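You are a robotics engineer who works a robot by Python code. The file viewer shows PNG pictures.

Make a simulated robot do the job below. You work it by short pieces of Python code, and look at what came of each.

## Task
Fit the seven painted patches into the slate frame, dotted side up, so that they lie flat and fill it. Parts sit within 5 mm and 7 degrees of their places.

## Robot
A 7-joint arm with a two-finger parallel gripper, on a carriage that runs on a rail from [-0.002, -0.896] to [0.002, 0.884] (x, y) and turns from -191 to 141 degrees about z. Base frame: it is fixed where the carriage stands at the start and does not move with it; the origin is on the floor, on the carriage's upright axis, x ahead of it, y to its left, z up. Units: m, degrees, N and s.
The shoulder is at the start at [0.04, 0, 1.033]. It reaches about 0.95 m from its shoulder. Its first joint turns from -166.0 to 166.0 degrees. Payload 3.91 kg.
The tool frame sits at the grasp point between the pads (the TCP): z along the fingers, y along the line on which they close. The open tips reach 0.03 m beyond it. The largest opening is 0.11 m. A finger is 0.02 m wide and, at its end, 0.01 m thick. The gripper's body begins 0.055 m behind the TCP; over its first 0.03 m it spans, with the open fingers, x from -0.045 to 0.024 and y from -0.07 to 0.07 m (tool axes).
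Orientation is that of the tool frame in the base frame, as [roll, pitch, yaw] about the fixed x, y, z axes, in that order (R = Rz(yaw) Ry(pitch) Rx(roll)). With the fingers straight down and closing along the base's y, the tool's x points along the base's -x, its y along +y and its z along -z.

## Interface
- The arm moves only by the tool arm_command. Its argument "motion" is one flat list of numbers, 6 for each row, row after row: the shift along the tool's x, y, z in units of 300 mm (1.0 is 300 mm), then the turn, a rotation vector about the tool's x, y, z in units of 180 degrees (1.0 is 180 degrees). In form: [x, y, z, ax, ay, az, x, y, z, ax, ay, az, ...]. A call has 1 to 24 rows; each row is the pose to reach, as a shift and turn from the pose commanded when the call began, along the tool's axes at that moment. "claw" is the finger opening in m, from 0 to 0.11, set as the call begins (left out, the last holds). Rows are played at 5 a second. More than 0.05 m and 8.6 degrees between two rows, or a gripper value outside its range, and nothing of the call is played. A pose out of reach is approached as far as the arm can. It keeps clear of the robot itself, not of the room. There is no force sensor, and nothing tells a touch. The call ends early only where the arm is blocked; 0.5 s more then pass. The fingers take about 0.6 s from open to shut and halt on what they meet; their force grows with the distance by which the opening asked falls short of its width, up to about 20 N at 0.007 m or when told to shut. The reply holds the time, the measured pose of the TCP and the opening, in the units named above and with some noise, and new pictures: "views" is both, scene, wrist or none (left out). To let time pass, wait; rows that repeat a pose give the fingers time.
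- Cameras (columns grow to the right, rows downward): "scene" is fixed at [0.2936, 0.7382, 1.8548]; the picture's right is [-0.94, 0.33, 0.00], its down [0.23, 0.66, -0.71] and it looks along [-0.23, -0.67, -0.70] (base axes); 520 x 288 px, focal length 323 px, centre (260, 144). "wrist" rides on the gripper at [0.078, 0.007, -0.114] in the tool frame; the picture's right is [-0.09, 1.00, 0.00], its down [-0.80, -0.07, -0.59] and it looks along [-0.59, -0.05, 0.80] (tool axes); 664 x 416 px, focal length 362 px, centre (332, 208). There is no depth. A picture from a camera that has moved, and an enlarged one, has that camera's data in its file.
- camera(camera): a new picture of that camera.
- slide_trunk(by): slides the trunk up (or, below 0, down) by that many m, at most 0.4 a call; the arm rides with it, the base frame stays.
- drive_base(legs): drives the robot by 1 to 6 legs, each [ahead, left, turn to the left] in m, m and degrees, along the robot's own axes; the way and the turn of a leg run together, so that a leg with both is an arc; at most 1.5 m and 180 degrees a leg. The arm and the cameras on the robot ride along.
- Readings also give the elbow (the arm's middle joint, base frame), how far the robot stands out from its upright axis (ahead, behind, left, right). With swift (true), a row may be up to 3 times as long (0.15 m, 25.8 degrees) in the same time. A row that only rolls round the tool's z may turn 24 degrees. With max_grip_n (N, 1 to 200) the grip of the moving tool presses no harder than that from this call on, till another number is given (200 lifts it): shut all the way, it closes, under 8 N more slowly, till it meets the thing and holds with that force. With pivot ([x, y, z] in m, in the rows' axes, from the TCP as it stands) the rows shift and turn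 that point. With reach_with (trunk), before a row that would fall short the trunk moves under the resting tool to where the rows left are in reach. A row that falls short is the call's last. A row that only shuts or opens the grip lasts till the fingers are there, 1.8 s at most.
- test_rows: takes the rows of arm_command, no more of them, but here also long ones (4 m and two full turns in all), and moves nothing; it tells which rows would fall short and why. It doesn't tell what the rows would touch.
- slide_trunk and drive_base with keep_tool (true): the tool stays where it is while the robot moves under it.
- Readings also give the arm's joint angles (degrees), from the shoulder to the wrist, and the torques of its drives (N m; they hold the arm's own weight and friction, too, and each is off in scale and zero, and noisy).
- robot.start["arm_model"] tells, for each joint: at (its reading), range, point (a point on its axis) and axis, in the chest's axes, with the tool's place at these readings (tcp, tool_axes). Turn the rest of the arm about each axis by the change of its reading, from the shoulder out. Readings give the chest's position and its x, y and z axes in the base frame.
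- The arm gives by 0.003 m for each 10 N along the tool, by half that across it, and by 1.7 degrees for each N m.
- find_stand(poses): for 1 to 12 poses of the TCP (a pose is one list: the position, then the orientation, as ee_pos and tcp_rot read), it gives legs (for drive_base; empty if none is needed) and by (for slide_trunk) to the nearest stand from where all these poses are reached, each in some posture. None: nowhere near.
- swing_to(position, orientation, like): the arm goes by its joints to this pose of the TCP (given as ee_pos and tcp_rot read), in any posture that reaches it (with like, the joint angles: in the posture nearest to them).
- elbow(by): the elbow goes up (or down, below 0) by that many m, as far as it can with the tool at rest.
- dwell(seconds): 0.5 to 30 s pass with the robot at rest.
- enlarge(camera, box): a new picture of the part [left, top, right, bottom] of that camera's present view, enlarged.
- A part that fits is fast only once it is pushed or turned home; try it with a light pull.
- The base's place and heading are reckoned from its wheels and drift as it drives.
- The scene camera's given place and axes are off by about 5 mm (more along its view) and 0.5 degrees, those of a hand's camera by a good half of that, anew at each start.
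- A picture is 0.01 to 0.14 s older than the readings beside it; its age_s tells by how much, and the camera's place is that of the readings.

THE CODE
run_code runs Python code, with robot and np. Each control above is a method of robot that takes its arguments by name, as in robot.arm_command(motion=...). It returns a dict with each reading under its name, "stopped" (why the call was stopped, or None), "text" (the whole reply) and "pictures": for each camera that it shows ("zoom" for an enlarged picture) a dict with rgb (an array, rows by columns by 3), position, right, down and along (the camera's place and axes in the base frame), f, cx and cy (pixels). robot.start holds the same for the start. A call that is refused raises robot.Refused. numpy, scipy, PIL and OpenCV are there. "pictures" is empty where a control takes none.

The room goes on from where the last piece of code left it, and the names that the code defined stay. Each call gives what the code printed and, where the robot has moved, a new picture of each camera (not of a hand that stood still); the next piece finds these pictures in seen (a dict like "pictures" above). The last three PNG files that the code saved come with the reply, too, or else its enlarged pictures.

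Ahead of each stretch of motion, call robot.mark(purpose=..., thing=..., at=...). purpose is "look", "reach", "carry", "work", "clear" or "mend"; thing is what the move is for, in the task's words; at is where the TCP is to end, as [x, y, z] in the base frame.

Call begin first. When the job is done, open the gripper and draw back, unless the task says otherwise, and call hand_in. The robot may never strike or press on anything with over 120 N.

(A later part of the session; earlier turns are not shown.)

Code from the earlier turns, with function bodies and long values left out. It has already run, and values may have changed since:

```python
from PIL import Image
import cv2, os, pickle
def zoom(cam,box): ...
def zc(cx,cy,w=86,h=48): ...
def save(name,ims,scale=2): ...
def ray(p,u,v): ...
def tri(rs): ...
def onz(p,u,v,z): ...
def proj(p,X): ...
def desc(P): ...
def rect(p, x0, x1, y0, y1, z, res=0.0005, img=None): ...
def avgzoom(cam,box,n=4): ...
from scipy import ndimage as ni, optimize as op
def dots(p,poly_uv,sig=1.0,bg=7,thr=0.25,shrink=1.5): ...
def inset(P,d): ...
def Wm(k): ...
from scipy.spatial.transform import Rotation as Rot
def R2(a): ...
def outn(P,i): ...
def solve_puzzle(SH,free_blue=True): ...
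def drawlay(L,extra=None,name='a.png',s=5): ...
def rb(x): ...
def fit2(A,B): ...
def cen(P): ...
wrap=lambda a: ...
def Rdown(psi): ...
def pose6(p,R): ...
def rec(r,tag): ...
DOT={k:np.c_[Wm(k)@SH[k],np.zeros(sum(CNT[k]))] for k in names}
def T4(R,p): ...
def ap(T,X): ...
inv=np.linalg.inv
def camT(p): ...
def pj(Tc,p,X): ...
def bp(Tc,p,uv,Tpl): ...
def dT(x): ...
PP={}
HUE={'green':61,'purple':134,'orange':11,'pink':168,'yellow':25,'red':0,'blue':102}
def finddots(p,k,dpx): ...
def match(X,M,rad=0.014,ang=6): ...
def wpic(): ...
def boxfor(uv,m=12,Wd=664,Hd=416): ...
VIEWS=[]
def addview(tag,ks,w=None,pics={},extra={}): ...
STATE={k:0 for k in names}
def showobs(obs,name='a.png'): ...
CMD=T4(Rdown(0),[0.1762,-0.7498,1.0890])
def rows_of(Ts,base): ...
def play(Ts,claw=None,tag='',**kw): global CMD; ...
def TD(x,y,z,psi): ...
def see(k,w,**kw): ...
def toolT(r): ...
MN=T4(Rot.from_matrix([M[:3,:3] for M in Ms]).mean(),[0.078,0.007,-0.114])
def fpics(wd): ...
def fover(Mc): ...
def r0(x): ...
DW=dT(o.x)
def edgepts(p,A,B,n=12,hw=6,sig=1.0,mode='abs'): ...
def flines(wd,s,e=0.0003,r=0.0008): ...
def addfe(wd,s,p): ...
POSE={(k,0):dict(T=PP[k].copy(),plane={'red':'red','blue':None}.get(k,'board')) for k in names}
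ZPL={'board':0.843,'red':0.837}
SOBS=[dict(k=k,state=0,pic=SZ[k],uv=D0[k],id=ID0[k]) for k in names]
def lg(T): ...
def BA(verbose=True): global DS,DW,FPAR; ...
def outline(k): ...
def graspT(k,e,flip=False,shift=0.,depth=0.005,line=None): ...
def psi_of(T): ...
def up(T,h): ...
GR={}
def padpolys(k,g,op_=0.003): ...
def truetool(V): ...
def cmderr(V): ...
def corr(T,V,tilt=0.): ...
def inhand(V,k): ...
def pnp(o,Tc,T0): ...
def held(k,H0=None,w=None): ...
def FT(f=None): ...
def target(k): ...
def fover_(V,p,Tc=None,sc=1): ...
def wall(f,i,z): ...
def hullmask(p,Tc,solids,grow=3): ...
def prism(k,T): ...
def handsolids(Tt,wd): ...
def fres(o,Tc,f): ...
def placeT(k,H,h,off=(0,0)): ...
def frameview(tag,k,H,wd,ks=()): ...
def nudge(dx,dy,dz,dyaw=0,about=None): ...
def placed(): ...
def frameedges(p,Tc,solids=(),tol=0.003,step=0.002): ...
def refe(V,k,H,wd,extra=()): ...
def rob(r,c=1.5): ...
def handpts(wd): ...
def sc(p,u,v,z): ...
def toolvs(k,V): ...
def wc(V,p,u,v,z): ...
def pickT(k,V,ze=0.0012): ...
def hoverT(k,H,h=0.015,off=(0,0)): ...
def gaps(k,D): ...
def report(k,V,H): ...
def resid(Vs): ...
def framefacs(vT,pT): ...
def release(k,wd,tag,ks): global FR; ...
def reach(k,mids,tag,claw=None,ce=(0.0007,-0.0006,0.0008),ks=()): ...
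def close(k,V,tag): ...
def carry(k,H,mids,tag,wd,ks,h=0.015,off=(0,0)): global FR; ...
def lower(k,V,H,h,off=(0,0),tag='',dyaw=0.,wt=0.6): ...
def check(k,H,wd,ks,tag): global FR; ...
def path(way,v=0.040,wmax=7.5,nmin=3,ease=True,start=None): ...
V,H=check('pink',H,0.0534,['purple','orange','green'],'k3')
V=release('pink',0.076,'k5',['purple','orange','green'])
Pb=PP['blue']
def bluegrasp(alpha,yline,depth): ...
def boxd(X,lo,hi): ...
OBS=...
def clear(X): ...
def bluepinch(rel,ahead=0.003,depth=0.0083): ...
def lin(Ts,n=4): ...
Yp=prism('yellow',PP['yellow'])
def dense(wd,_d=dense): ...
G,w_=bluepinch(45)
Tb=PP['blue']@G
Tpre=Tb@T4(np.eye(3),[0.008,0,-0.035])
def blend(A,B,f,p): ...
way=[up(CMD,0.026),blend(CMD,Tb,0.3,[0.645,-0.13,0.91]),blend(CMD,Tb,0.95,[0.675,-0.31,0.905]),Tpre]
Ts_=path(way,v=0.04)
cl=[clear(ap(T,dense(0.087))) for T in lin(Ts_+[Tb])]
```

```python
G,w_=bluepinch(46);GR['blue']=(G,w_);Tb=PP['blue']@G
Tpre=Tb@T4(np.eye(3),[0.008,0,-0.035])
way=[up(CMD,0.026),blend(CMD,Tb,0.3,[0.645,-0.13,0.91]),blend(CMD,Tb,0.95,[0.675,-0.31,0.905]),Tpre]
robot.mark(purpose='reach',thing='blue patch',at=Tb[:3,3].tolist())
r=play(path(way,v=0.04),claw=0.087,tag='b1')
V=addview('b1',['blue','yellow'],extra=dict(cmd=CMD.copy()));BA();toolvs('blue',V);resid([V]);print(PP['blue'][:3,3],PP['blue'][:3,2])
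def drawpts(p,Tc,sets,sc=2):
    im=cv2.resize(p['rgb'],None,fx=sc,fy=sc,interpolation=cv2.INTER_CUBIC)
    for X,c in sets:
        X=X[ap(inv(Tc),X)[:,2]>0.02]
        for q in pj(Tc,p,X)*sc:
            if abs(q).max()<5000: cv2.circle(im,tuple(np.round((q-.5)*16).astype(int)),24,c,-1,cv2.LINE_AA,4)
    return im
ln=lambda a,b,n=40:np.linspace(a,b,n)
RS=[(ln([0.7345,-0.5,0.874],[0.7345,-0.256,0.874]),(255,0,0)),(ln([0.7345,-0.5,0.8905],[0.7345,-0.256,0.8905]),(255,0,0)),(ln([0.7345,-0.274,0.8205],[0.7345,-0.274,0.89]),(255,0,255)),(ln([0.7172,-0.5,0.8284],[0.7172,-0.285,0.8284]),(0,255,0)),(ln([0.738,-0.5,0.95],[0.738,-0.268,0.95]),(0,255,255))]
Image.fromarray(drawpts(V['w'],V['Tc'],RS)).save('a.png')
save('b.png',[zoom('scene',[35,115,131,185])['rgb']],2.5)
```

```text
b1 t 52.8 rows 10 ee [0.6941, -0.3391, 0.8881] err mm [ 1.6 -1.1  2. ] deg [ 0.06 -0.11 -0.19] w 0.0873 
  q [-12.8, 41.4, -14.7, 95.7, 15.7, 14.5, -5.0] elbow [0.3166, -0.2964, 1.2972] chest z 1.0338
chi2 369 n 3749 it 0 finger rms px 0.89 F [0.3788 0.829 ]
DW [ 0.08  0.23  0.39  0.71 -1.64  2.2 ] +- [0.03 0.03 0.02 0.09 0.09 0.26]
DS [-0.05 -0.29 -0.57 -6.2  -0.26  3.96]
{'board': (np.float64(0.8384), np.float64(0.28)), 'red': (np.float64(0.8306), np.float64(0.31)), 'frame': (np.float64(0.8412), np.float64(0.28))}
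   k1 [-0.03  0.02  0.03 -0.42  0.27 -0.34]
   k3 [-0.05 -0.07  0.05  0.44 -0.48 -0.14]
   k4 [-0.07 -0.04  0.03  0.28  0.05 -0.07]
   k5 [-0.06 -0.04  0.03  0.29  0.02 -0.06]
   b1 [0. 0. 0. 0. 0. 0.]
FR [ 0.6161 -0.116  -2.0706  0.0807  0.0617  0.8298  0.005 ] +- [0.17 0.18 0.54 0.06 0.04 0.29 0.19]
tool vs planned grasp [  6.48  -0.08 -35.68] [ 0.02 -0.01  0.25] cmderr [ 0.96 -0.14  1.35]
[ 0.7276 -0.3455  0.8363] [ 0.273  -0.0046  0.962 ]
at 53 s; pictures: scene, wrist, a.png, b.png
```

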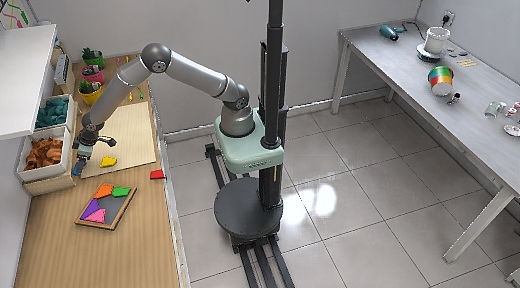

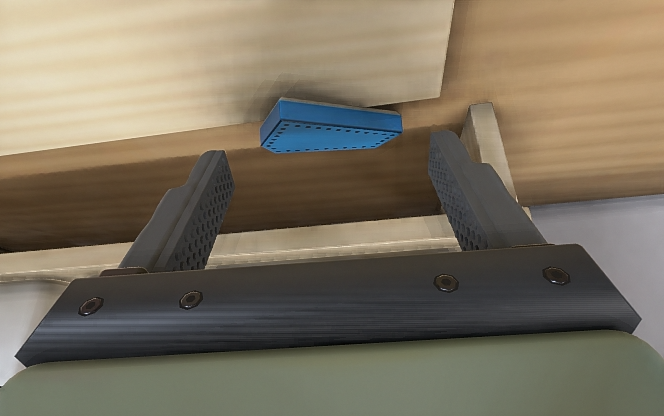

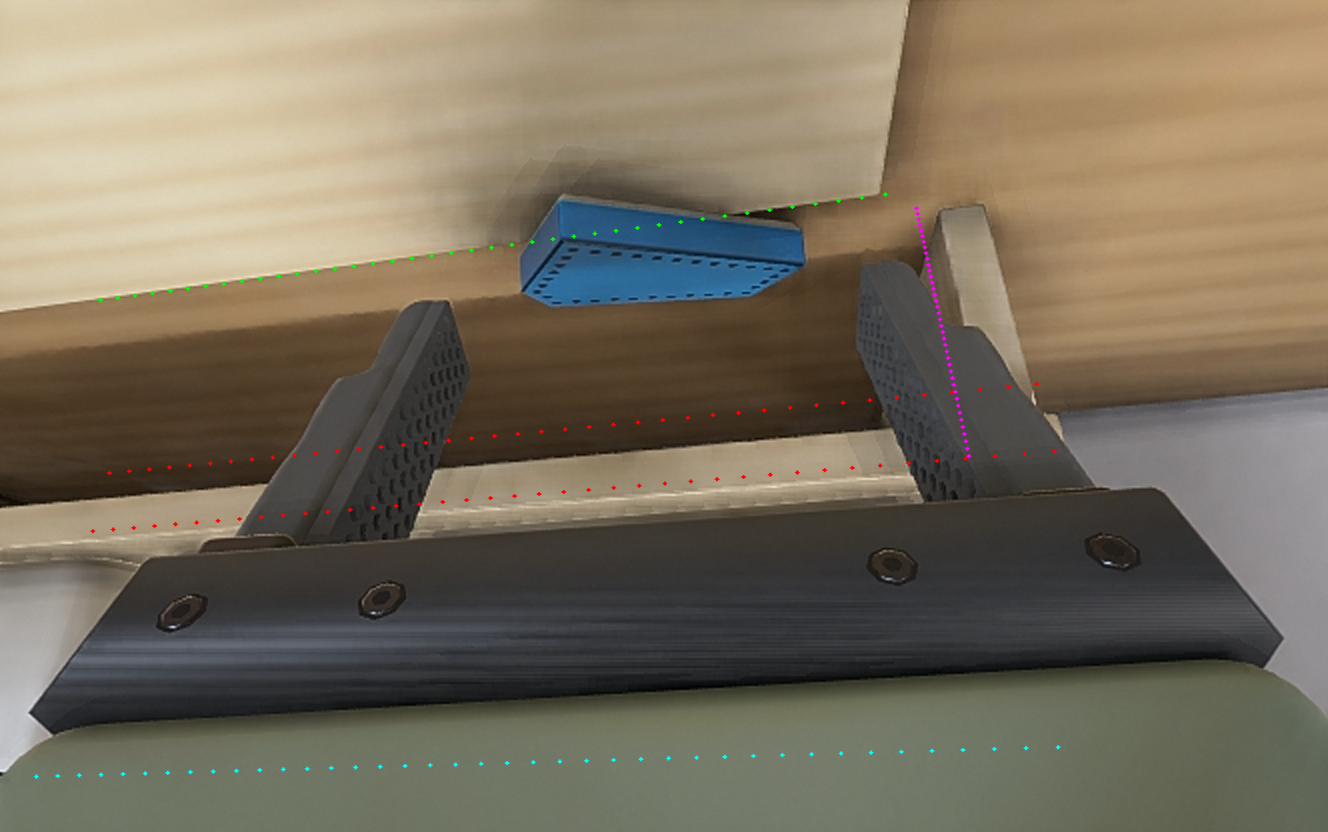

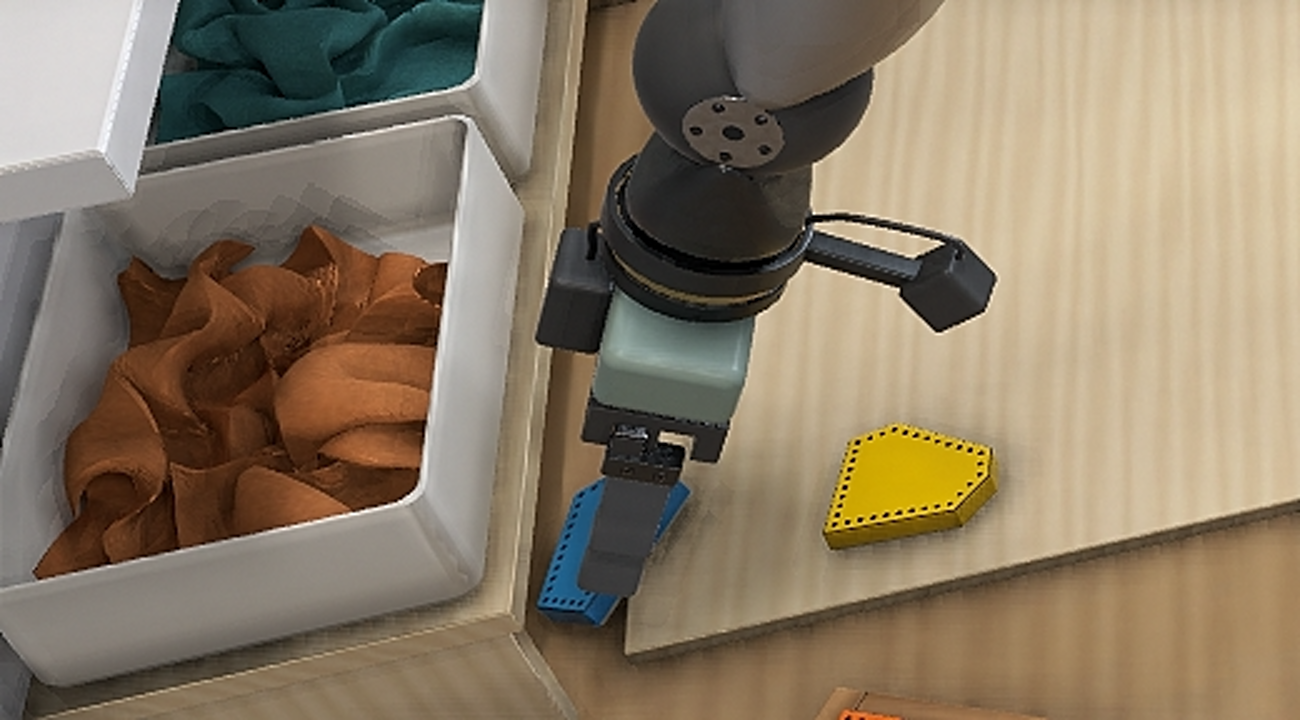

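```python
zb=zoom('wrist',[245,80,420,175])
Image.fromarray(drawpts(zb,V['Tc'],[(ap(PP['blue'],DOT['blue']),(255,0,0)),(prism('blue',PP['blue']),(255,255,0))])).save('a.png')
def onx(V,p,u,v,x):
    o=V['Tc'][:3,3];d=V['Tc'][:3,:3]@[(u-p['cx'])/p['f'],(v-p['cy'])/p['f'],1];return o+d*(x-o[0])/d[0]
for x in(0.732,0.7345,0.737): print(x,'top',onx(V,V['w'],700/2,491/2,x),'lower',onx(V,V['w'],700/2,444/2,x),'foot',onx(V,V['w'],942/2,209/2,x))
```

```text
0.732 top [ 0.732  -0.335   0.8938] lower [ 0.732  -0.3344  0.8822] foot [ 0.732  -0.2685  0.8236]
0.7345 top [ 0.7345 -0.3353  0.8931] lower [ 0.7345 -0.3347  0.8812] foot [ 0.7345 -0.2678  0.8218]
0.737 top [ 0.737  -0.3355  0.8923] lower [ 0.737  -0.3349  0.8803] foot [ 0.737  -0.267   0.8199]
at 53 s; pictures: a.png
```

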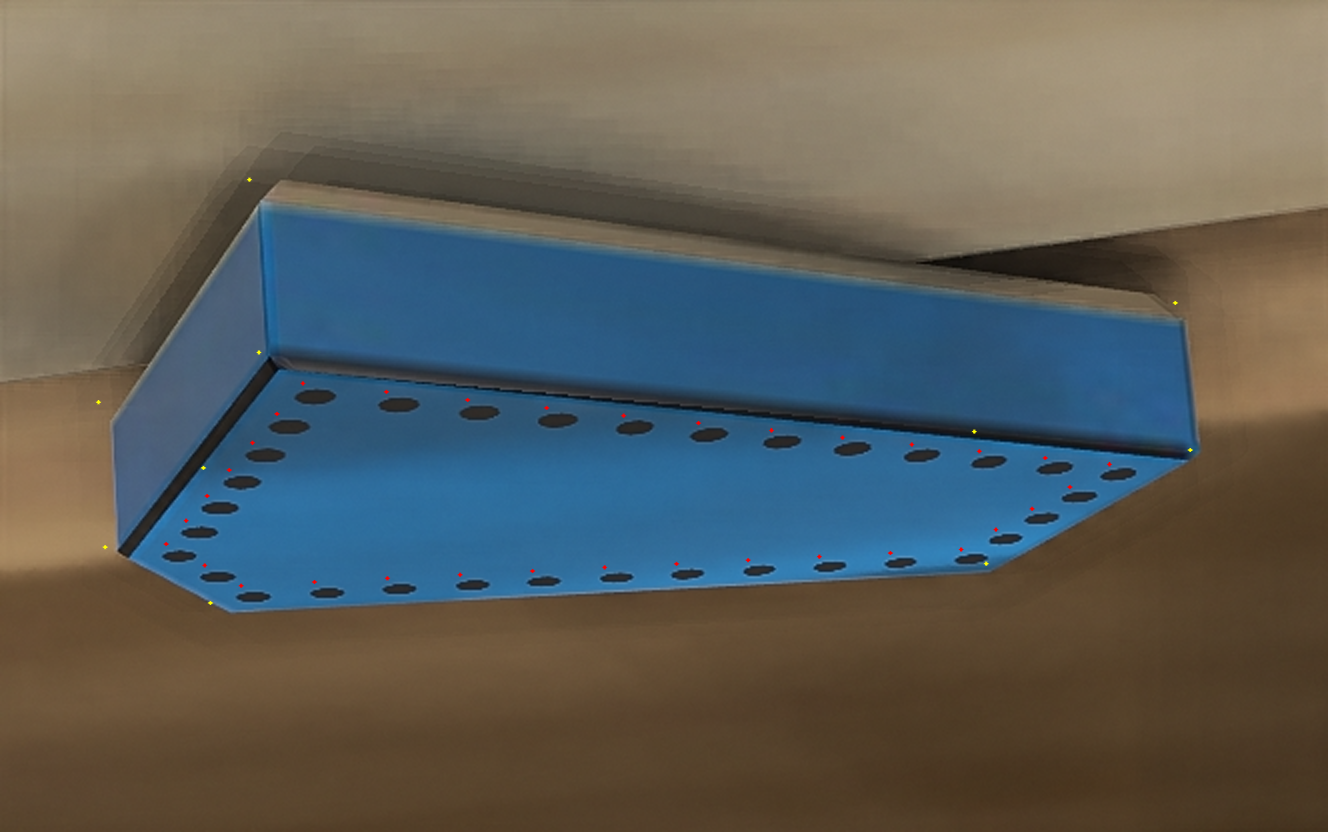

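```python
import inspect
def finddots(p,k,dpx):
    rgb=cv2.GaussianBlur(p['rgb'],(0,0),max(0.6,dpx/(24 if GRAZE else 12)));h=cv2.cvtColor(rgb,cv2.COLOR_RGB2HSV).astype(int)
    dh=np.abs((h[...,0]-HUE[k]+90)%180-90)
    col=(dh<(7 if k in('orange','red','yellow','pink') else 13))&(h[...,1]>(60 if k=='pink' else 110))&(h[...,2]>60)
    v=rgb.max(2).astype('f4');n=int(dpx*1.8)|1
    b=cv2.morphologyEx(v,cv2.MORPH_CLOSE,cv2.getStructuringElement(cv2.MORPH_ELLIPSE,(n,n)))
    d=1-v/np.maximum(b,1);lab,nl=ni.label(d>0.33);out=[]
    for i,sl in enumerate(ni.find_objects(lab)):
        y0,y1,x0,x1=sl[0].start-3,sl[0].stop+3,sl[1].start-3,sl[1].stop+3
        if y0<0 or x0<0 or y1>v.shape[0] or x1>v.shape[1]: continue
        m=lab[y0:y1,x0:x1]==i+1;A=m.sum()
        if A<(0.08 if GRAZE else 0.2)*dpx**2 or A>1.8*dpx**2: continue
        ring=ni.binary_dilation(m,iterations=3)&~ni.binary_dilation(m,iterations=2)
        if col[y0:y1,x0:x1][ring].mean()<0.85: continue
        w=np.clip(d[y0:y1,x0:x1]-0.15,0,None)*ni.binary_dilation(m,iterations=1);yy,xx=np.mgrid[y0:y1,x0:x1]+0.5
        c=np.array([(w*xx).sum(),(w*yy).sum()])/w.sum()
        ev=np.linalg.eigvalsh(np.cov(np.c_[xx[m],yy[m]].T))
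        if ev[1]>(35 if GRAZE else 7)*ev[0]: continue
        out.append(c)
    return np.array(out).reshape(-1,2)
GRAZE=True
o=see('blue',V['w'],pic=zb);print(len(o['uv']),o['n'],o['e']);o['state']=0;V['obs'].append(o);BA(False);resid([V]);toolvs('blue',V)
OBS['riser']=([0.7325,-0.72,0.880],[0.9,-0.254,0.894]);OBS['side']=([0.7335,-0.270,0.8],[0.9,-0.254,0.89]);OBS['bin']=([0.737,-0.70,0.89],[0.9,-0.268,0.953])
Tb=PP['blue']@G;print(clear(ap(Tb,dense(0.087))))
Tn=corr(Tb,V);r=play(path([Tn],v=0.014),tag='b2')
V=addview('b2',['blue'],extra=dict(cmd=CMD.copy()));BA(False);resid([V]);toolvs('blue',V)
print((ap(inv(truetool(V)),prism('blue',PP['blue']))*1000).round(1))
```

```text
33 33 3.931753089351989e-05
b1 blue rms 0.12 mean [-0. -0.]
tool vs planned grasp [  7.1   -0.89 -35.36] [-0.07  0.11  0.39] cmderr [ 0.38 -0.59  0.97]
{'riser': 9.7, 'side': 13.0, 'bin': 8.4, 'board': 2.3, 'counter': 7.5, 'yellow': 55.3}
b2 t 54.3 rows 5 ee [0.7176, -0.3411, 0.86] err mm [ 1.2 -1.2  0.8] deg [ 0.21  0.09 -0.09] w 0.0873 
  q [-11.0, 46.7, -13.2, 90.3, 16.0, 14.4, -5.5] elbow [0.3379, -0.2956, 1.2692] chest z 1.0338
b2 blue 25 of 25 err mm 0.039
b2 blue rms 0.13 mean [-0.  0.]
tool vs planned grasp [0.33 0.33 0.62] [-0.31  0.12 -0.02] cmderr [ 0.4  -0.15  0.46]
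[[  1.6 -37.8  25.6]
 [ 23.8 -20.4   2.7]
 [  1.5  36.9  26. ]
 [-14.   24.3  41.9]
 [ -8.8 -33.8  36.3]
 [  9.1 -37.8  32.9]
 [ 31.3 -20.5  10.1]
 [  9.1  36.8  33.3]
 [ -6.5  24.2  49.3]
 [ -1.3 -33.9  43.6]]
at 54 s; pictures: scene, wrist, 338_zoom.png
```

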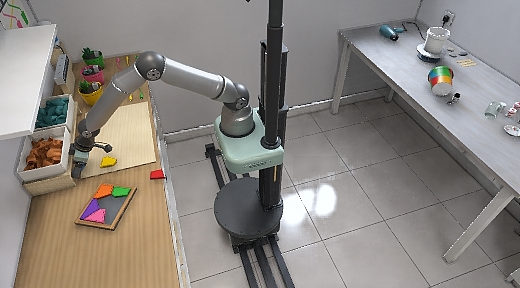

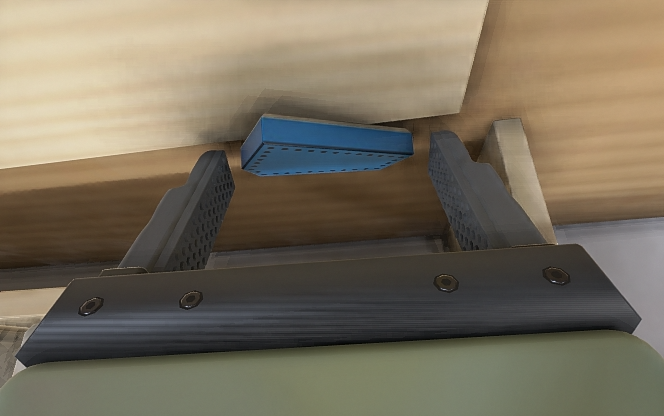

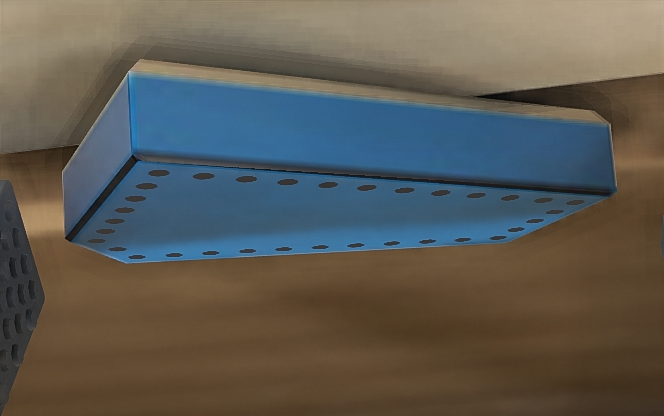

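```python
r=play([CMD.copy()],claw=0.0,max_grip_n=9,tag='b3');STATE['blue']=-1
H,o=held('blue')
Pn=truetool(V)@H;print(Pn[:3,3],Pn[:3,2])
yaw=np.arctan2(Pn[1,0],Pn[0,0]);zb_=ZPL['board']
Pflat=lambda x,y,h:T4(Rot.from_euler('z',yaw),[x,y,zb_+h])
dp,dr=cmderr(V)
tc=lambda P:T4((P@inv(H))[:3,:3],(P@inv(H))[:3,3]-dp)
A=blend(Pn,Pflat(0,0,0),0.35,Pn[:3,3]+[-0.003,0,0.004])
PB=Pflat(0.652,-0.428,0.0004)
way=[tc(A),tc(Pflat(Pn[0,3]-0.02,Pn[1,3]-0.008,0.0045)),tc(up(PB,0.004)),tc(PB)]
Ts_=path(way,v=0.022,wmax=5);print(len(Ts_),robot.test_rows(motion=rows_of(Ts_,CMD))['text'])
pr=prism('blue',np.eye(4));pr=np.vstack([np.linspace(pr[i],pr[j],12) for i in range(10) for j in range(i)])
for T in Ts_:
    T=T4(T[:3,:3],T[:3,3]+dp);print(clear(ap(T,dense(0.075))),{k:v for k,v in clear(ap(T@H,pr)).items() if k in('board','yellow')})
```

```text
b3 t 55.6 rows 1 ee [0.7174, -0.3411, 0.8602] err mm [ 1.  -1.2  1. ] deg [ 0.12  0.09 -0.14] w 0.0738 
  q [-11.0, 46.6, -13.2, 90.3, 15.9, 14.4, -5.5] elbow [0.3365, -0.2967, 1.2677] chest z 1.0338
held blue 23 rms 0.13 shift [-0.65  0.03 -0.2 ] rot [0.19 0.06 0.04]
   outline in tool mm [[1.4, -37.4, 26.0], [23.5, -20.1, 3.1], [1.3, 37.3, 26.3], [-14.2, 24.7, 42.4], [-9.0, -33.4, 36.8]]
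[ 0.7279 -0.3448  0.8366] [ 0.274  -0.0041  0.9617]
11 every row is in reach
{'riser': 11.1, 'side': 18.7, 'bin': 11.1, 'board': 2.9, 'counter': 8.3, 'yellow': 52.8} {'board': 1.2, 'yellow': 51.9}
{'riser': 13.6, 'side': 19.6, 'bin': 19.8, 'board': 4.3, 'counter': 11.1, 'yellow': 45.8} {'board': 2.8, 'yellow': 49.8}
{'riser': 19.2, 'side': 24.0, 'bin': 29.0, 'board': 4.7, 'counter': 12.1, 'yellow': 36.3} {'board': 2.8, 'yellow': 45.1}
{'riser': 26.0, 'side': 30.9, 'bin': 36.0, 'board': 5.3, 'counter': 13.2, 'yellow': 29.4} {'board': 3.4, 'yellow': 38.0}
{'riser': 32.8, 'side': 40.0, 'bin': 43.1, 'board': 5.7, 'counter': 13.6, 'yellow': 32.1} {'board': 4.2, 'yellow': 28.9}
{'riser': 42.3, 'side': 60.1, 'bin': 52.6, 'board': 5.7, 'counter': 13.6, 'yellow': 30.4} {'board': 4.2, 'yellow': 21.6}
{'riser': 53.5, 'side': 85.5, 'bin': 63.2, 'board': 5.7, 'counter': 13.6, 'yellow': 20.1} {'board': 4.2, 'yellow': 20.6}
{'riser': 64.5, 'side': 109.3, 'bin': 73.6, 'board': 5.7, 'counter': 13.6, 'yellow': 11.0} {'board': 4.2, 'yellow': 20.7}
{'riser': 71.6, 'side': 124.3, 'bin': 80.3, 'board': 5.7, 'counter': 13.6, 'yellow': 6.6} {'board': 4.2, 'yellow': 21.3}
{'riser': 72.9, 'side': 127.0, 'bin': 81.5, 'board': 5.6, 'counter': 13.5, 'yellow': 7.2} {'board': 4.1, 'yellow': 22.1}
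{'riser': 74.6, 'side': 127.0, 'bin': 83.6, 'board': 1.6, 'counter': 9.5, 'yellow': 5.3} {'board': 0.1, 'yellow': 22.1}
at 56 s; pictures: scene, wrist, 342_zoom.png
```

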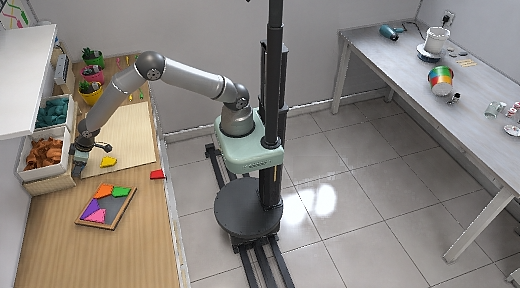

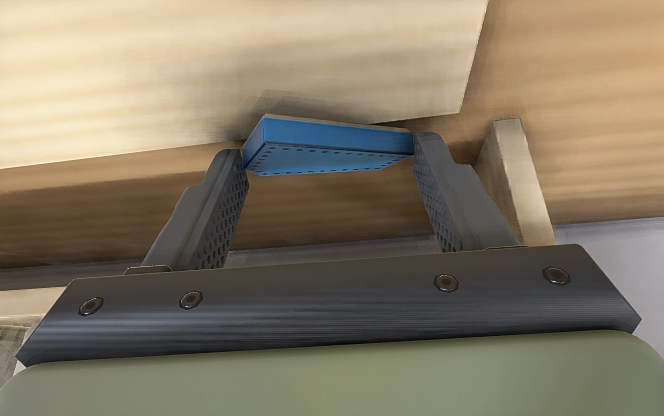

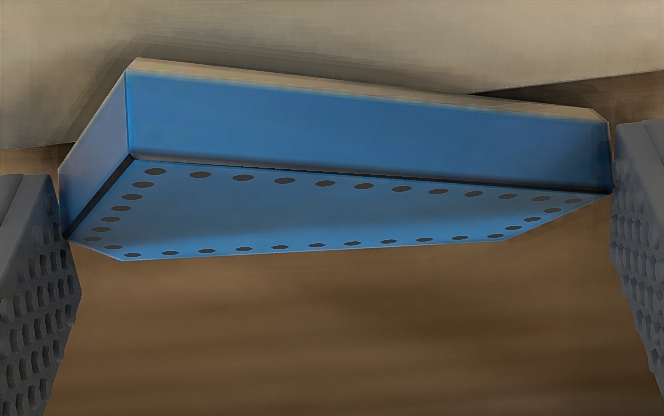

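```python
PB=Pflat(0.657,-0.446,0.0005)
way=[tc(A),tc(Pflat(Pn[0,3]-0.02,Pn[1,3]-0.010,0.0045)),tc(up(PB,0.004)),tc(PB)]
Ts_=path(way,v=0.024,wmax=5);print(len(Ts_),robot.test_rows(motion=rows_of(Ts_,CMD))['text'],clear(ap(Ts_[-1],dense(0.087))))
robot.mark(purpose='carry',thing='blue patch',at=Ts_[-1][:3,3].tolist())
r=play(Ts_,tag='b4')
H2,o=held('blue',H);w=wpic();Pn=camT(w)@DW@inv(MN@DW)@H2;print(Pn[:3,3],Pn[:3,2],ZPL['board'])
```

```text
11 every row is in reach {'riser': 70.4, 'side': 134.9, 'bin': 79.6, 'board': 1.3, 'counter': 9.2, 'yellow': 14.9}
b4 t 58.1 rows 11 ee [0.6407, -0.4436, 0.8583] err mm [ 1.2 -2.3  0.5] deg [-0.02  0.26  0.1 ] w 0.0737 
  q [18.2, 39.1, 9.3, 114.7, -2.9, -18.8, -6.2] elbow [0.2954, -0.4261, 1.3035] chest z 1.0338
held blue 33 rms 0.12 shift [-0.49  0.02 -0.22] rot [ 0.17 -0.29  0.08]
   outline in tool mm [[1.4, -37.4, 26.1], [23.6, -20.1, 3.3], [1.2, 37.3, 26.3], [-14.3, 24.7, 42.3], [-9.0, -33.4, 36.7]]
[ 0.6565 -0.4464  0.8391] [-0.0004 -0.0027  1.    ] 0.8386292554011467
at 58 s; pictures: scene, wrist, 348_zoom.png
```

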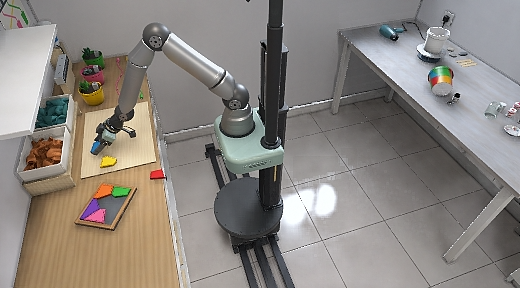

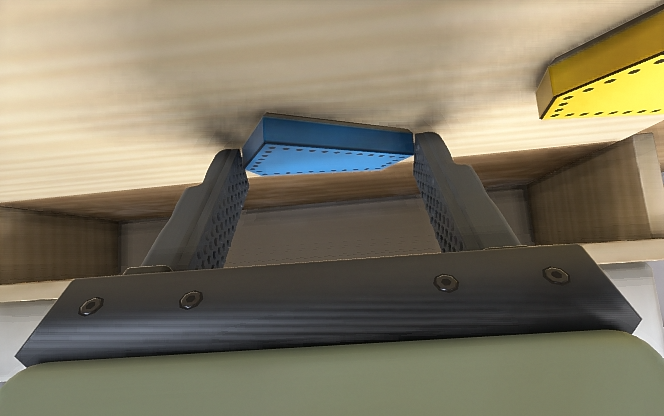

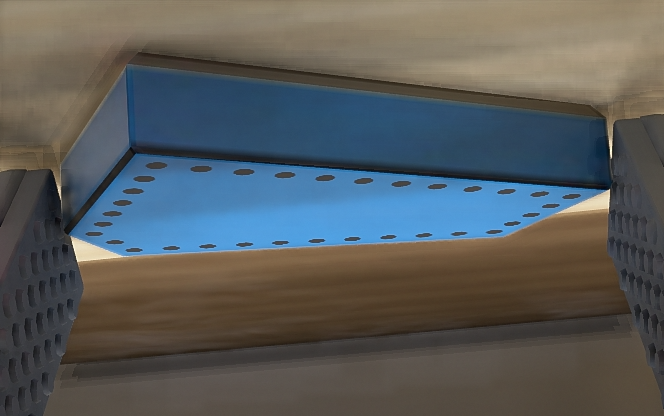

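```python
robot.mark(purpose='clear',thing='blue patch',at=CMD[:3,3].tolist())
r=play([CMD.copy()],claw=0.086,tag='b5')
STATE['blue']=0
# a new resting place for blue: keep the old one under another key
for V_ in VIEWS:
    for o in V_['obs']:
        if o['k']=='blue' and o['state']==0: o['state']='old'
for o in SOBS:
    if o['k']=='blue': o['state']='old'
POSE['blue','old']=POSE['blue',0];PP['blue']=T4(Rot.from_euler('z',np.arctan2(Pn[1,0],Pn[0,0])),[Pn[0,3],Pn[1,3],ZPL['board']]);POSE['blue',0]=dict(T=PP['blue'].copy(),plane='board')
V=addview('b5',['blue'],extra=dict(cmd=CMD.copy()));BA(False);resid([V]);print(PP['blue'][:3,3]);GRAZE=False
GR['blue']=graspT('blue',2,line=0.006);Tg=PP['blue']@GR['blue'][0];Tg[:3,3]-=[0.0006,-0.0004,0.0007];print(Tg[:3,3],psi_of(Tg),GR['blue'][1])
tip=T4(np.eye(3),[0,0,0.03]);a=CMD@tip;b=Tg@tip
def arc(n):
    out=[]
    for i in range(1,n+1):
        u=i/n;s=u*u*(3-2*u);p=a[:3,3]*(1-s)+b[:3,3]*s+[0,0,0.011*np.sin(np.pi*u)**0.8]
        out.append(blend(a,b,s,p)@inv(tip))
    return out
Ts_=arc(11);print(robot.test_rows(motion=rows_of(Ts_,CMD))['text'])
Bp=outline('blue');Nn=np.array([outn(Bp,i) for i in range(5)])
def dpiece(X,k='blue'):
    P=outline(k);N=np.array([outn(P,i) for i in range(len(P))]);Y=ap(inv(PP[k]),X);return np.maximum((Y[:,:2]@N.T-(P*N).sum(1)).max(1),Y[:,2]).min()*1000
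padp=lambda wd:np.array([[x,s*wd/2,z] for s in(-1,1) for x in np.linspace(-.01,.01,6) for z in np.linspace(0.01,.03,8)])
for T in Ts_: print(clear(ap(T,dense(0.086))),round(dpiece(ap(T,padp(0.086))),1))
```

```text
b5 t 58.7 rows 1 ee [0.6405, -0.4435, 0.8581] err mm [ 1.  -2.2  0.3] deg [-0.18 -0.13  0.05] w 0.0862 
  q [18.0, 39.1, 9.1, 114.9, -2.8, -19.5, -6.3] elbow [0.2981, -0.4253, 1.3064] chest z 1.0338
b5 blue 33 of 33 err mm 0.044
b5 blue rms 0.13 mean [-0. -0.]
[ 0.6569 -0.4479  0.8388]
[ 0.6529 -0.4418  0.8631] -33.58998880689187 0.06572747658362453
every row is in reach
{'riser': 68.0, 'side': 135.2, 'bin': 77.0, 'board': 5.1, 'counter': 13.0, 'yellow': 18.1} 3.4
{'riser': 65.5, 'side': 135.0, 'bin': 74.3, 'board': 7.3, 'counter': 15.2, 'yellow': 21.1} 3.3
{'riser': 62.7, 'side': 134.7, 'bin': 71.5, 'board': 8.8, 'counter': 16.7, 'yellow': 23.6} 4.4
{'riser': 60.0, 'side': 134.1, 'bin': 68.8, 'board': 9.8, 'counter': 17.7, 'yellow': 26.4} 5.7
{'riser': 57.6, 'side': 132.8, 'bin': 65.9, 'board': 10.6, 'counter': 18.5, 'yellow': 29.2} 6.1
{'riser': 54.9, 'side': 132.2, 'bin': 61.3, 'board': 11.1, 'counter': 19.0, 'yellow': 31.8} 6.8
{'riser': 50.3, 'side': 132.3, 'bin': 51.9, 'board': 11.3, 'counter': 19.2, 'yellow': 34.0} 7.6
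{'riser': 46.3, 'side': 131.5, 'bin': 43.6, 'board': 11.1, 'counter': 19.0, 'yellow': 35.9} 8.8
{'riser': 42.7, 'side': 130.0, 'bin': 37.1, 'board': 10.2, 'counter': 18.1, 'yellow': 37.4} 9.7
{'riser': 39.2, 'side': 129.0, 'bin': 32.7, 'board': 8.3, 'counter': 16.2, 'yellow': 38.5} 10.1
{'riser': 36.6, 'side': 128.4, 'bin': 31.1, 'board': 4.7, 'counter': 12.6, 'yellow': 39.0} 10.1
at 59 s; pictures: scene, wrist, 353_zoom.png
```

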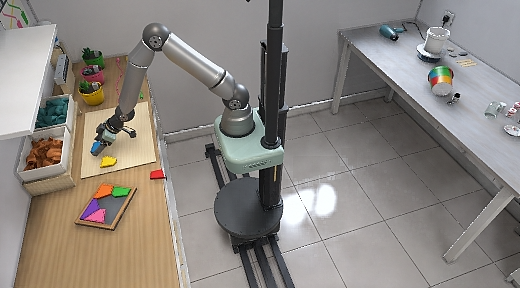

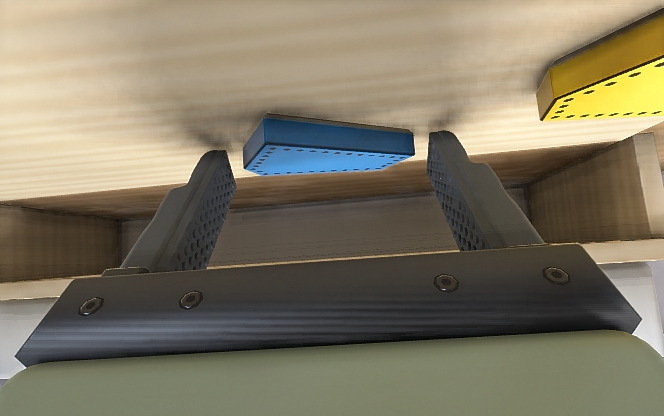

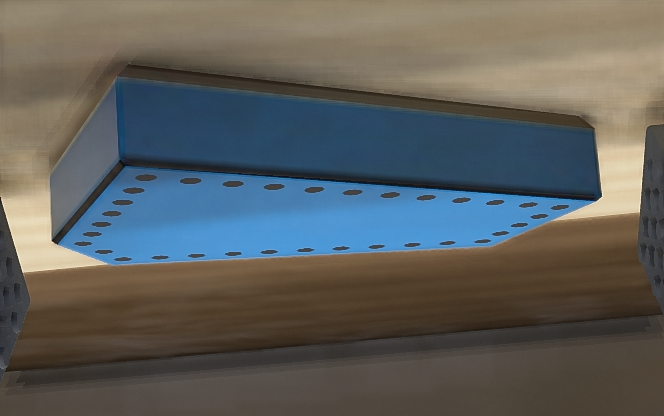

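```python
robot.mark(purpose='reach',thing='blue patch',at=Tg[:3,3].tolist())
r=play(Ts_,tag='b6')
V=addview('b6',['blue','yellow'],extra=dict(cmd=CMD.copy()));BA(False);resid([V]);toolvs('blue',V)
H=close('blue',V,'b7')
```

```text
b6 t 61.2 rows 11 ee [0.6531, -0.4436, 0.8656] err mm [ 0.2 -1.8  2.5] deg [ 0.11 -0.19 -0.21] w 0.0862 
  q [0.3, 49.4, -13.9, 78.2, 13.3, 53.7, 16.3] elbow [0.3515, -0.3594, 1.2513] chest z 1.0335
b6 blue 33 of 33 err mm 0.023
b6 blue rms 0.1 mean [ 0. -0.]
tool vs planned grasp [-0.98 -1.2  -0.7 ] [-0.23 -0.13  0.24] cmderr [ 0.06 -1.49  1.48]
b7 t 62.8 rows 1 ee [0.653, -0.4437, 0.8658] err mm [ 0.1 -1.9  2.7] deg [ 0.19 -0.25 -0.21] w 0.0654 
  q [0.4, 49.4, -13.9, 78.3, 13.3, 53.7, 16.3] elbow [0.3515, -0.3594, 1.2513] chest z 1.0334
held blue 33 rms 0.1 shift [ 0.96 -0.    0.9 ] rot [0.27 0.13 0.11]
   outline in tool mm [[-22.0, -32.5, 25.8], [14.3, -33.0, 25.7], [14.3, 32.7, 26.0], [-11.2, 32.7, 26.1], [-33.0, -21.7, 25.9]]
at 63 s; pictures: scene, wrist, 358_zoom.png, 359_zoom.png, 362_zoom.png
```

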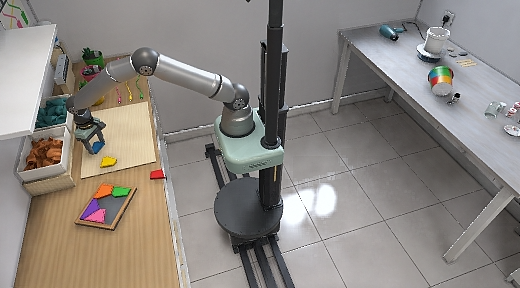

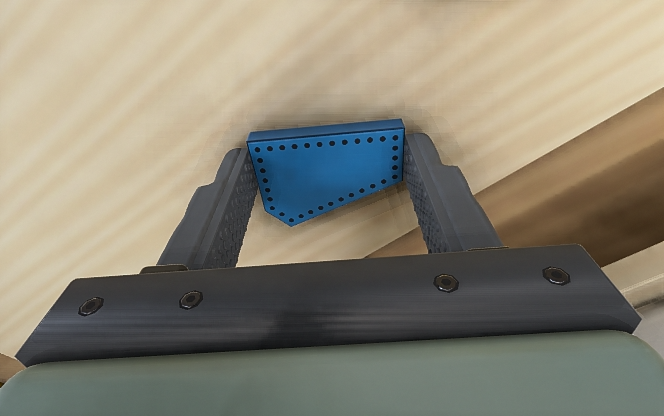

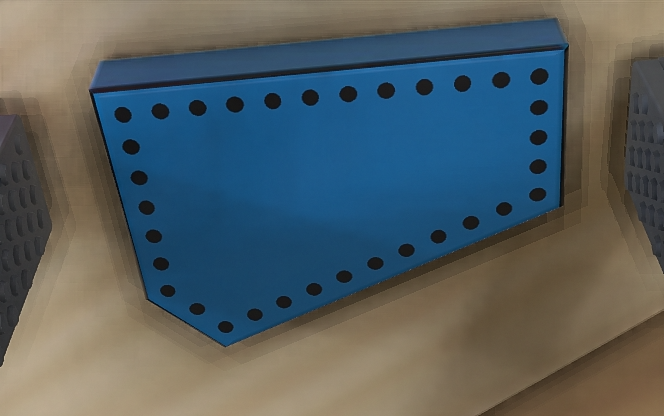

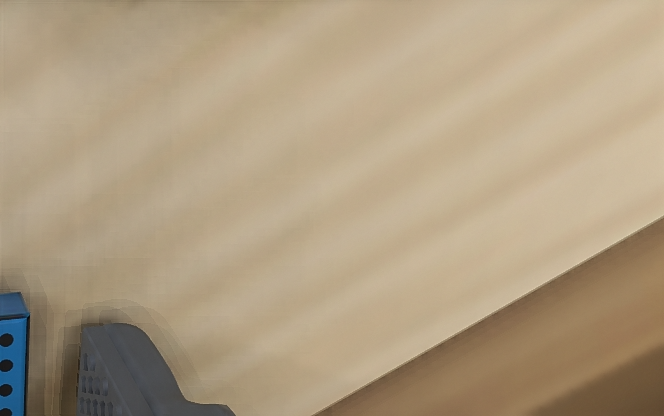

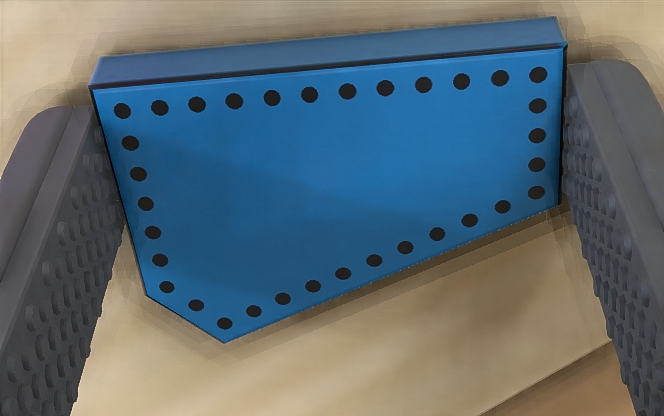

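```python
CE=np.array([0.0011,0.0002,0.001])
V,H=carry('blue',H,lambda Tp:[TD(0.645,-0.39,0.908,-33),TD(Tp[0,3]+0.006,Tp[1,3]-0.05,0.91,psi_of(Tp)-1)],'b8',0.0654,['pink','purple','green','orange'])
Image.fromarray(fover_(V,V['w'],sc=2)).save('a.png')
```

```text
b8 t 65.9 rows 13 ee [0.5964, -0.0555, 0.8831] err mm [-0.4 -2.2  2.9] deg [ 0.08 -0.13 -0.17] w 0.0654 
  q [-34.3, 48.7, -11.0, 76.0, 10.1, 55.8, 50.1] elbow [0.2985, -0.1792, 1.2566] chest z 1.0335
held blue 33 rms 0.11 shift [0.95 0.   0.9 ] rot [0.29 0.14 0.12]
   outline in tool mm [[-22.0, -32.5, 25.8], [14.3, -33.0, 25.7], [14.3, 32.7, 26.0], [-11.3, 32.7, 26.1], [-33.0, -21.7, 25.9]]
b8 pink 17 of 17 err mm 0.021
b8 green 31 of 31 err mm 0.02
[(2, 11), (2, 42), (2, 5), (3, 2)]
held blue 33 rms 0.11 shift [ 0.95 -0.    0.89] rot [0.29 0.14 0.11]
   outline in tool mm [[-22.0, -32.5, 25.8], [14.3, -33.0, 25.7], [14.3, 32.7, 26.0], [-11.2, 32.7, 26.1], [-33.0, -21.7, 25.9]]
blue offset in frame mm [ 1.22 -0.92] yaw -0.27 bottom above floor [15.2 15.2 15.4 15.4 15.2]
   wall gaps [np.float64(75.71), np.float64(93.27), np.float64(0.31), np.float64(2.37)] cmderr [-0.4125 -0.4858  1.6755] [ 0.1782 -0.1479 -0.255 ]
   gaps {'pink': [3.12, 3.23]}
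green offset mm [-0.55 -0.33] yaw 0.17 wall gaps [53.09, 1.66, 0.99, 113.22]
purple offset mm [ 0.21 -0.28] yaw -0.19 wall gaps [1.42, 69.33, 71.6, 1.53]
orange offset mm [0.75 1.09] yaw -0.06 wall gaps [0.25, 0.56, 65.62, 92.49]
pink offset mm [-0.6   0.19] yaw -0.09 wall gaps [17.78, 106.92, 28.74, 0.58]
b8 pink rms 0.08 mean [-0.01  0.01]
b8 green rms 0.08 mean [ 0. -0.]
   wall 2 [ 0.3 -0.  -0.  -0.  -0.  -0.2 -0.1 -0.1 -0.1 -0.1 -0.1]
   wall 2 [-0.1 -0.1 -0.1 -0.1 -0.1 -0.3 -0.1 -0.1 -0.1 -0.1 -0.2 -0.2 -0.2 -0.2 -0.2 -0.2 -0.1 -0.2 -0.1 -0.1 -0.1 -0.2 -0.1 -0.1 -0.2 -0.2 -0.1  0.3  0.2
  0.4  0.1  0.2  0.3  0.5  0.3 -0.1  0.1  0.3  0.3  0.3  0.4  0.2]
   wall 2 [0.4 0.4 0.2 0.2 0.4]
   wall 3 [0.3 0.2]
at 66 s; pictures: scene, wrist, a.png
```

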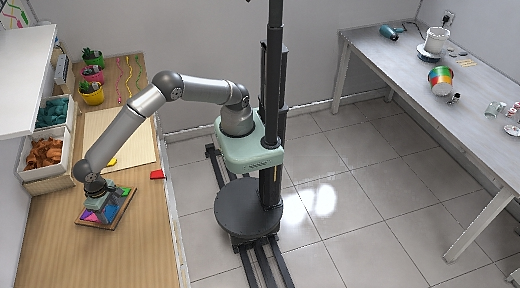

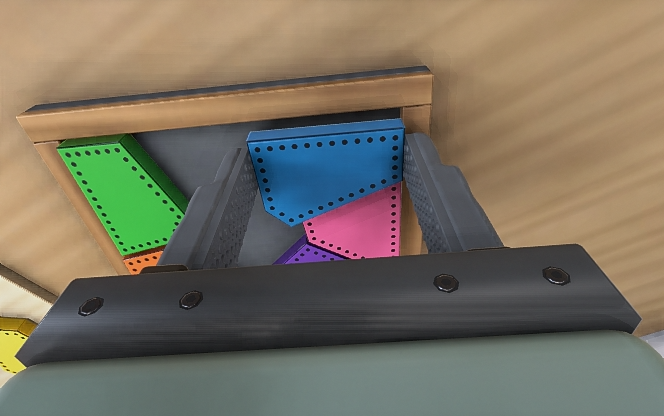

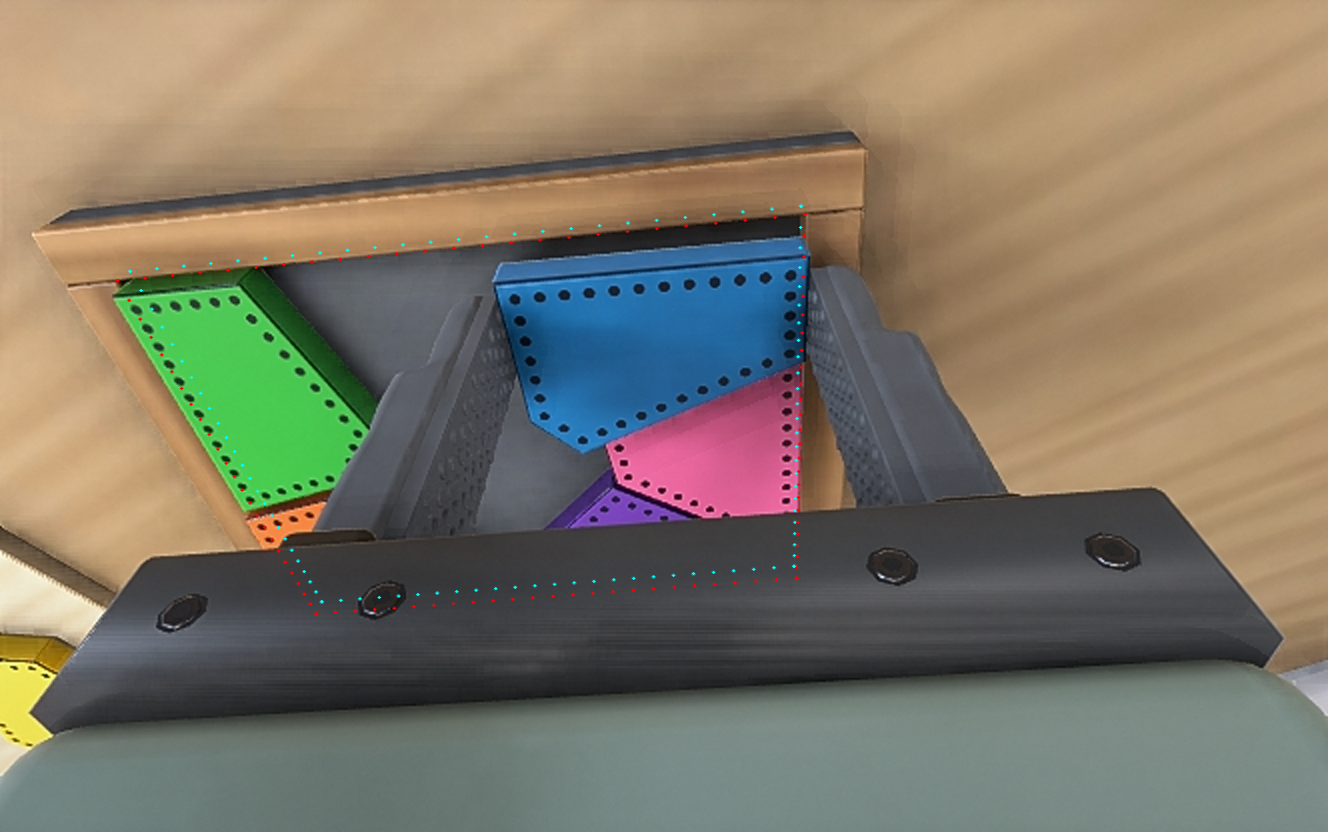

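```python
r=lower('blue',V,H,0.0004,(-0.0001,0.0002),'b9',wt=0.8)
V,H2=check('blue',H,0.0654,['pink','purple','green'],'b9')
```

```text
step [  1.39   0.59 -14.77]
b9 t 66.9 rows 4 ee [0.6005, -0.0545, 0.8679] err mm [ 2.3 -1.8  2.4] deg [ 0.3  -0.27  0.01] w 0.0654 
  q [-34.0, 50.1, -10.7, 75.7, 10.2, 54.7, 49.5] elbow [0.3073, -0.1759, 1.2469] chest z 1.0335
held blue 33 rms 0.11 shift [ 0.95 -0.    0.9 ] rot [0.29 0.14 0.12]
   outline in tool mm [[-22.0, -32.5, 25.8], [14.3, -33.0, 25.7], [14.3, 32.7, 26.0], [-11.3, 32.7, 26.1], [-33.0, -21.7, 25.9]]
b9 pink 21 of 21 err mm 0.027
b9 green 34 of 34 err mm 0.02
[(2, 15), (2, 19)]
held blue 33 rms 0.11 shift [0.96 0.   0.89] rot [0.29 0.14 0.12]
   outline in tool mm [[-22.0, -32.5, 25.8], [14.3, -33.0, 25.7], [14.3, 32.7, 26.0], [-11.2, 32.7, 26.1], [-33.0, -21.7, 25.9]]
blue offset in frame mm [0.3 1. ] yaw 0.21 bottom above floor [0.8 0.8 0.9 0.9 0.8]
   wall gaps [np.float64(73.64), np.float64(94.01), np.float64(2.21), np.float64(1.55)] cmderr [ 0.3446 -1.219   1.9773] [ 0.2795 -0.1777  0.0062]
   gaps {'pink': [1.27, 0.89]}
green offset mm [-0.55 -0.33] yaw 0.17 wall gaps [53.09, 1.66, 0.98, 113.22]
purple offset mm [ 0.22 -0.28] yaw -0.19 wall gaps [1.42, 69.33, 71.59, 1.53]
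orange offset mm [0.75 1.08] yaw -0.06 wall gaps [0.25, 0.56, 65.61, 92.49]
pink offset mm [-0.6   0.19] yaw -0.09 wall gaps [17.78, 106.92, 28.73, 0.58]
at 67 s; pictures: scene, wrist, 394_zoom.png, 395_zoom.png, 397_zoom.png
```

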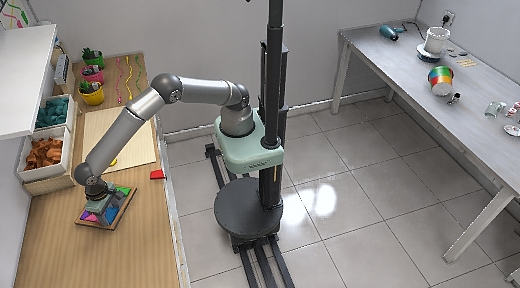

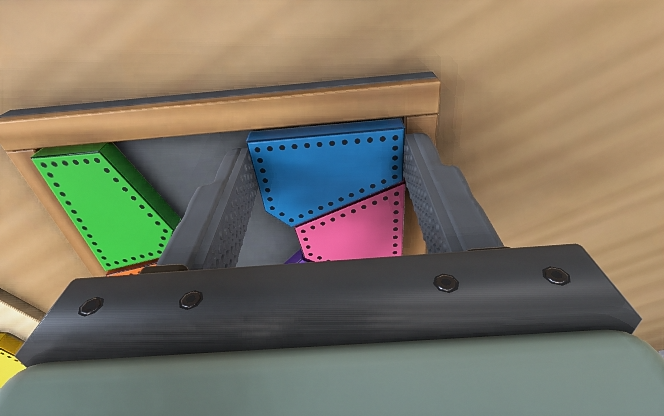

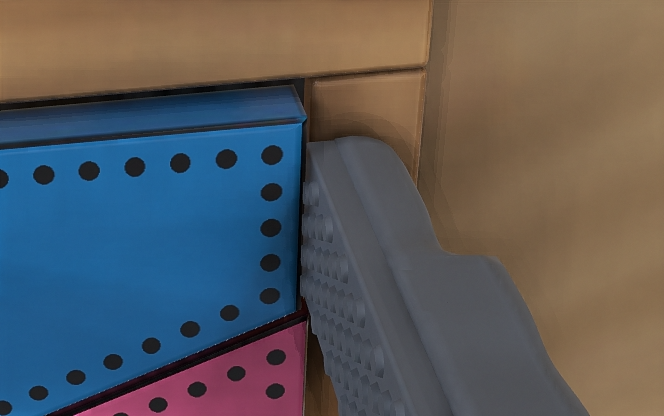

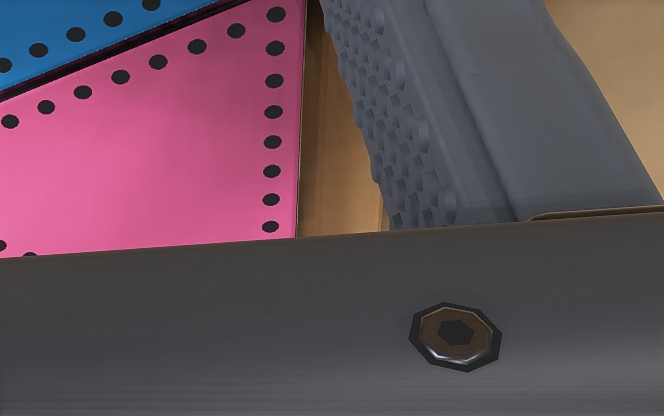

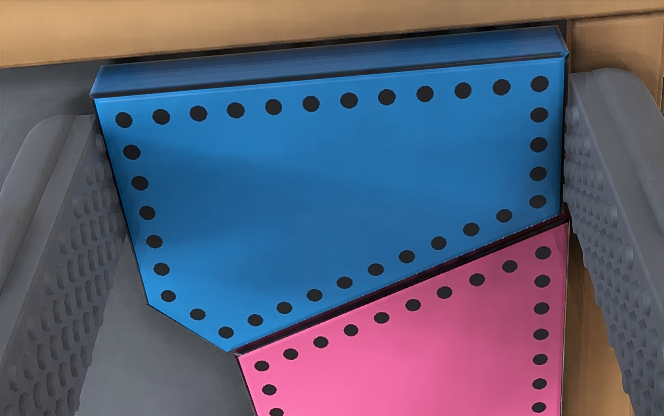

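```python
r=play([nudge(-1.2,-1.7,-0.5)],tag='b10')
V,H2=check('blue',H,0.0654,['pink','green'],'b10')
```

```text
b10 t 67.5 rows 1 ee [0.5988, -0.052, 0.8677] err mm [ 1.5 -1.2  2.7] deg [ 0.12 -0.18  0.11] w 0.0654 
  q [-34.2, 50.3, -10.8, 75.4, 10.1, 54.9, 49.7] elbow [0.3067, -0.1753, 1.249] chest z 1.0335
held blue 33 rms 0.11 shift [ 0.94 -0.02  0.88] rot [0.28 0.16 0.12]
   outline in tool mm [[-22.0, -32.5, 25.8], [14.3, -33.0, 25.7], [14.3, 32.7, 26.0], [-11.2, 32.7, 26.1], [-33.0, -21.7, 25.9]]
b10 pink 20 of 20 err mm 0.029
b10 green 34 of 34 err mm 0.019
[(2, 15), (2, 19)]
held blue 33 rms 0.11 shift [ 0.94 -0.02  0.9 ] rot [0.28 0.16 0.12]
   outline in tool mm [[-22.0, -32.5, 25.8], [14.3, -33.0, 25.7], [14.3, 32.7, 26.0], [-11.3, 32.7, 26.1], [-33.0, -21.7, 25.9]]
blue offset in frame mm [-1.15 -0.1 ] yaw 0.24 bottom above floor [0.8 0.7 0.8 0.8 0.8]
   wall gaps [np.float64(74.72), np.float64(95.43), np.float64(1.1), np.float64(0.11)] cmderr [ 0.9624 -1.1994  2.4224] [ 0.1546 -0.1675  0.0348]
   gaps {'pink': [1.77, 1.36]}
green offset mm [-0.55 -0.33] yaw 0.17 wall gaps [53.09, 1.66, 0.98, 113.22]
purple offset mm [ 0.22 -0.28] yaw -0.19 wall gaps [1.41, 69.33, 71.59, 1.53]
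orange offset mm [0.75 1.08] yaw -0.06 wall gaps [0.25, 0.56, 65.61, 92.49]
pink offset mm [-0.6   0.19] yaw -0.09 wall gaps [17.78, 106.92, 28.73, 0.58]
at 68 s; pictures: scene, wrist, 408_zoom.png, 409_zoom.png, 411_zoom.png
```

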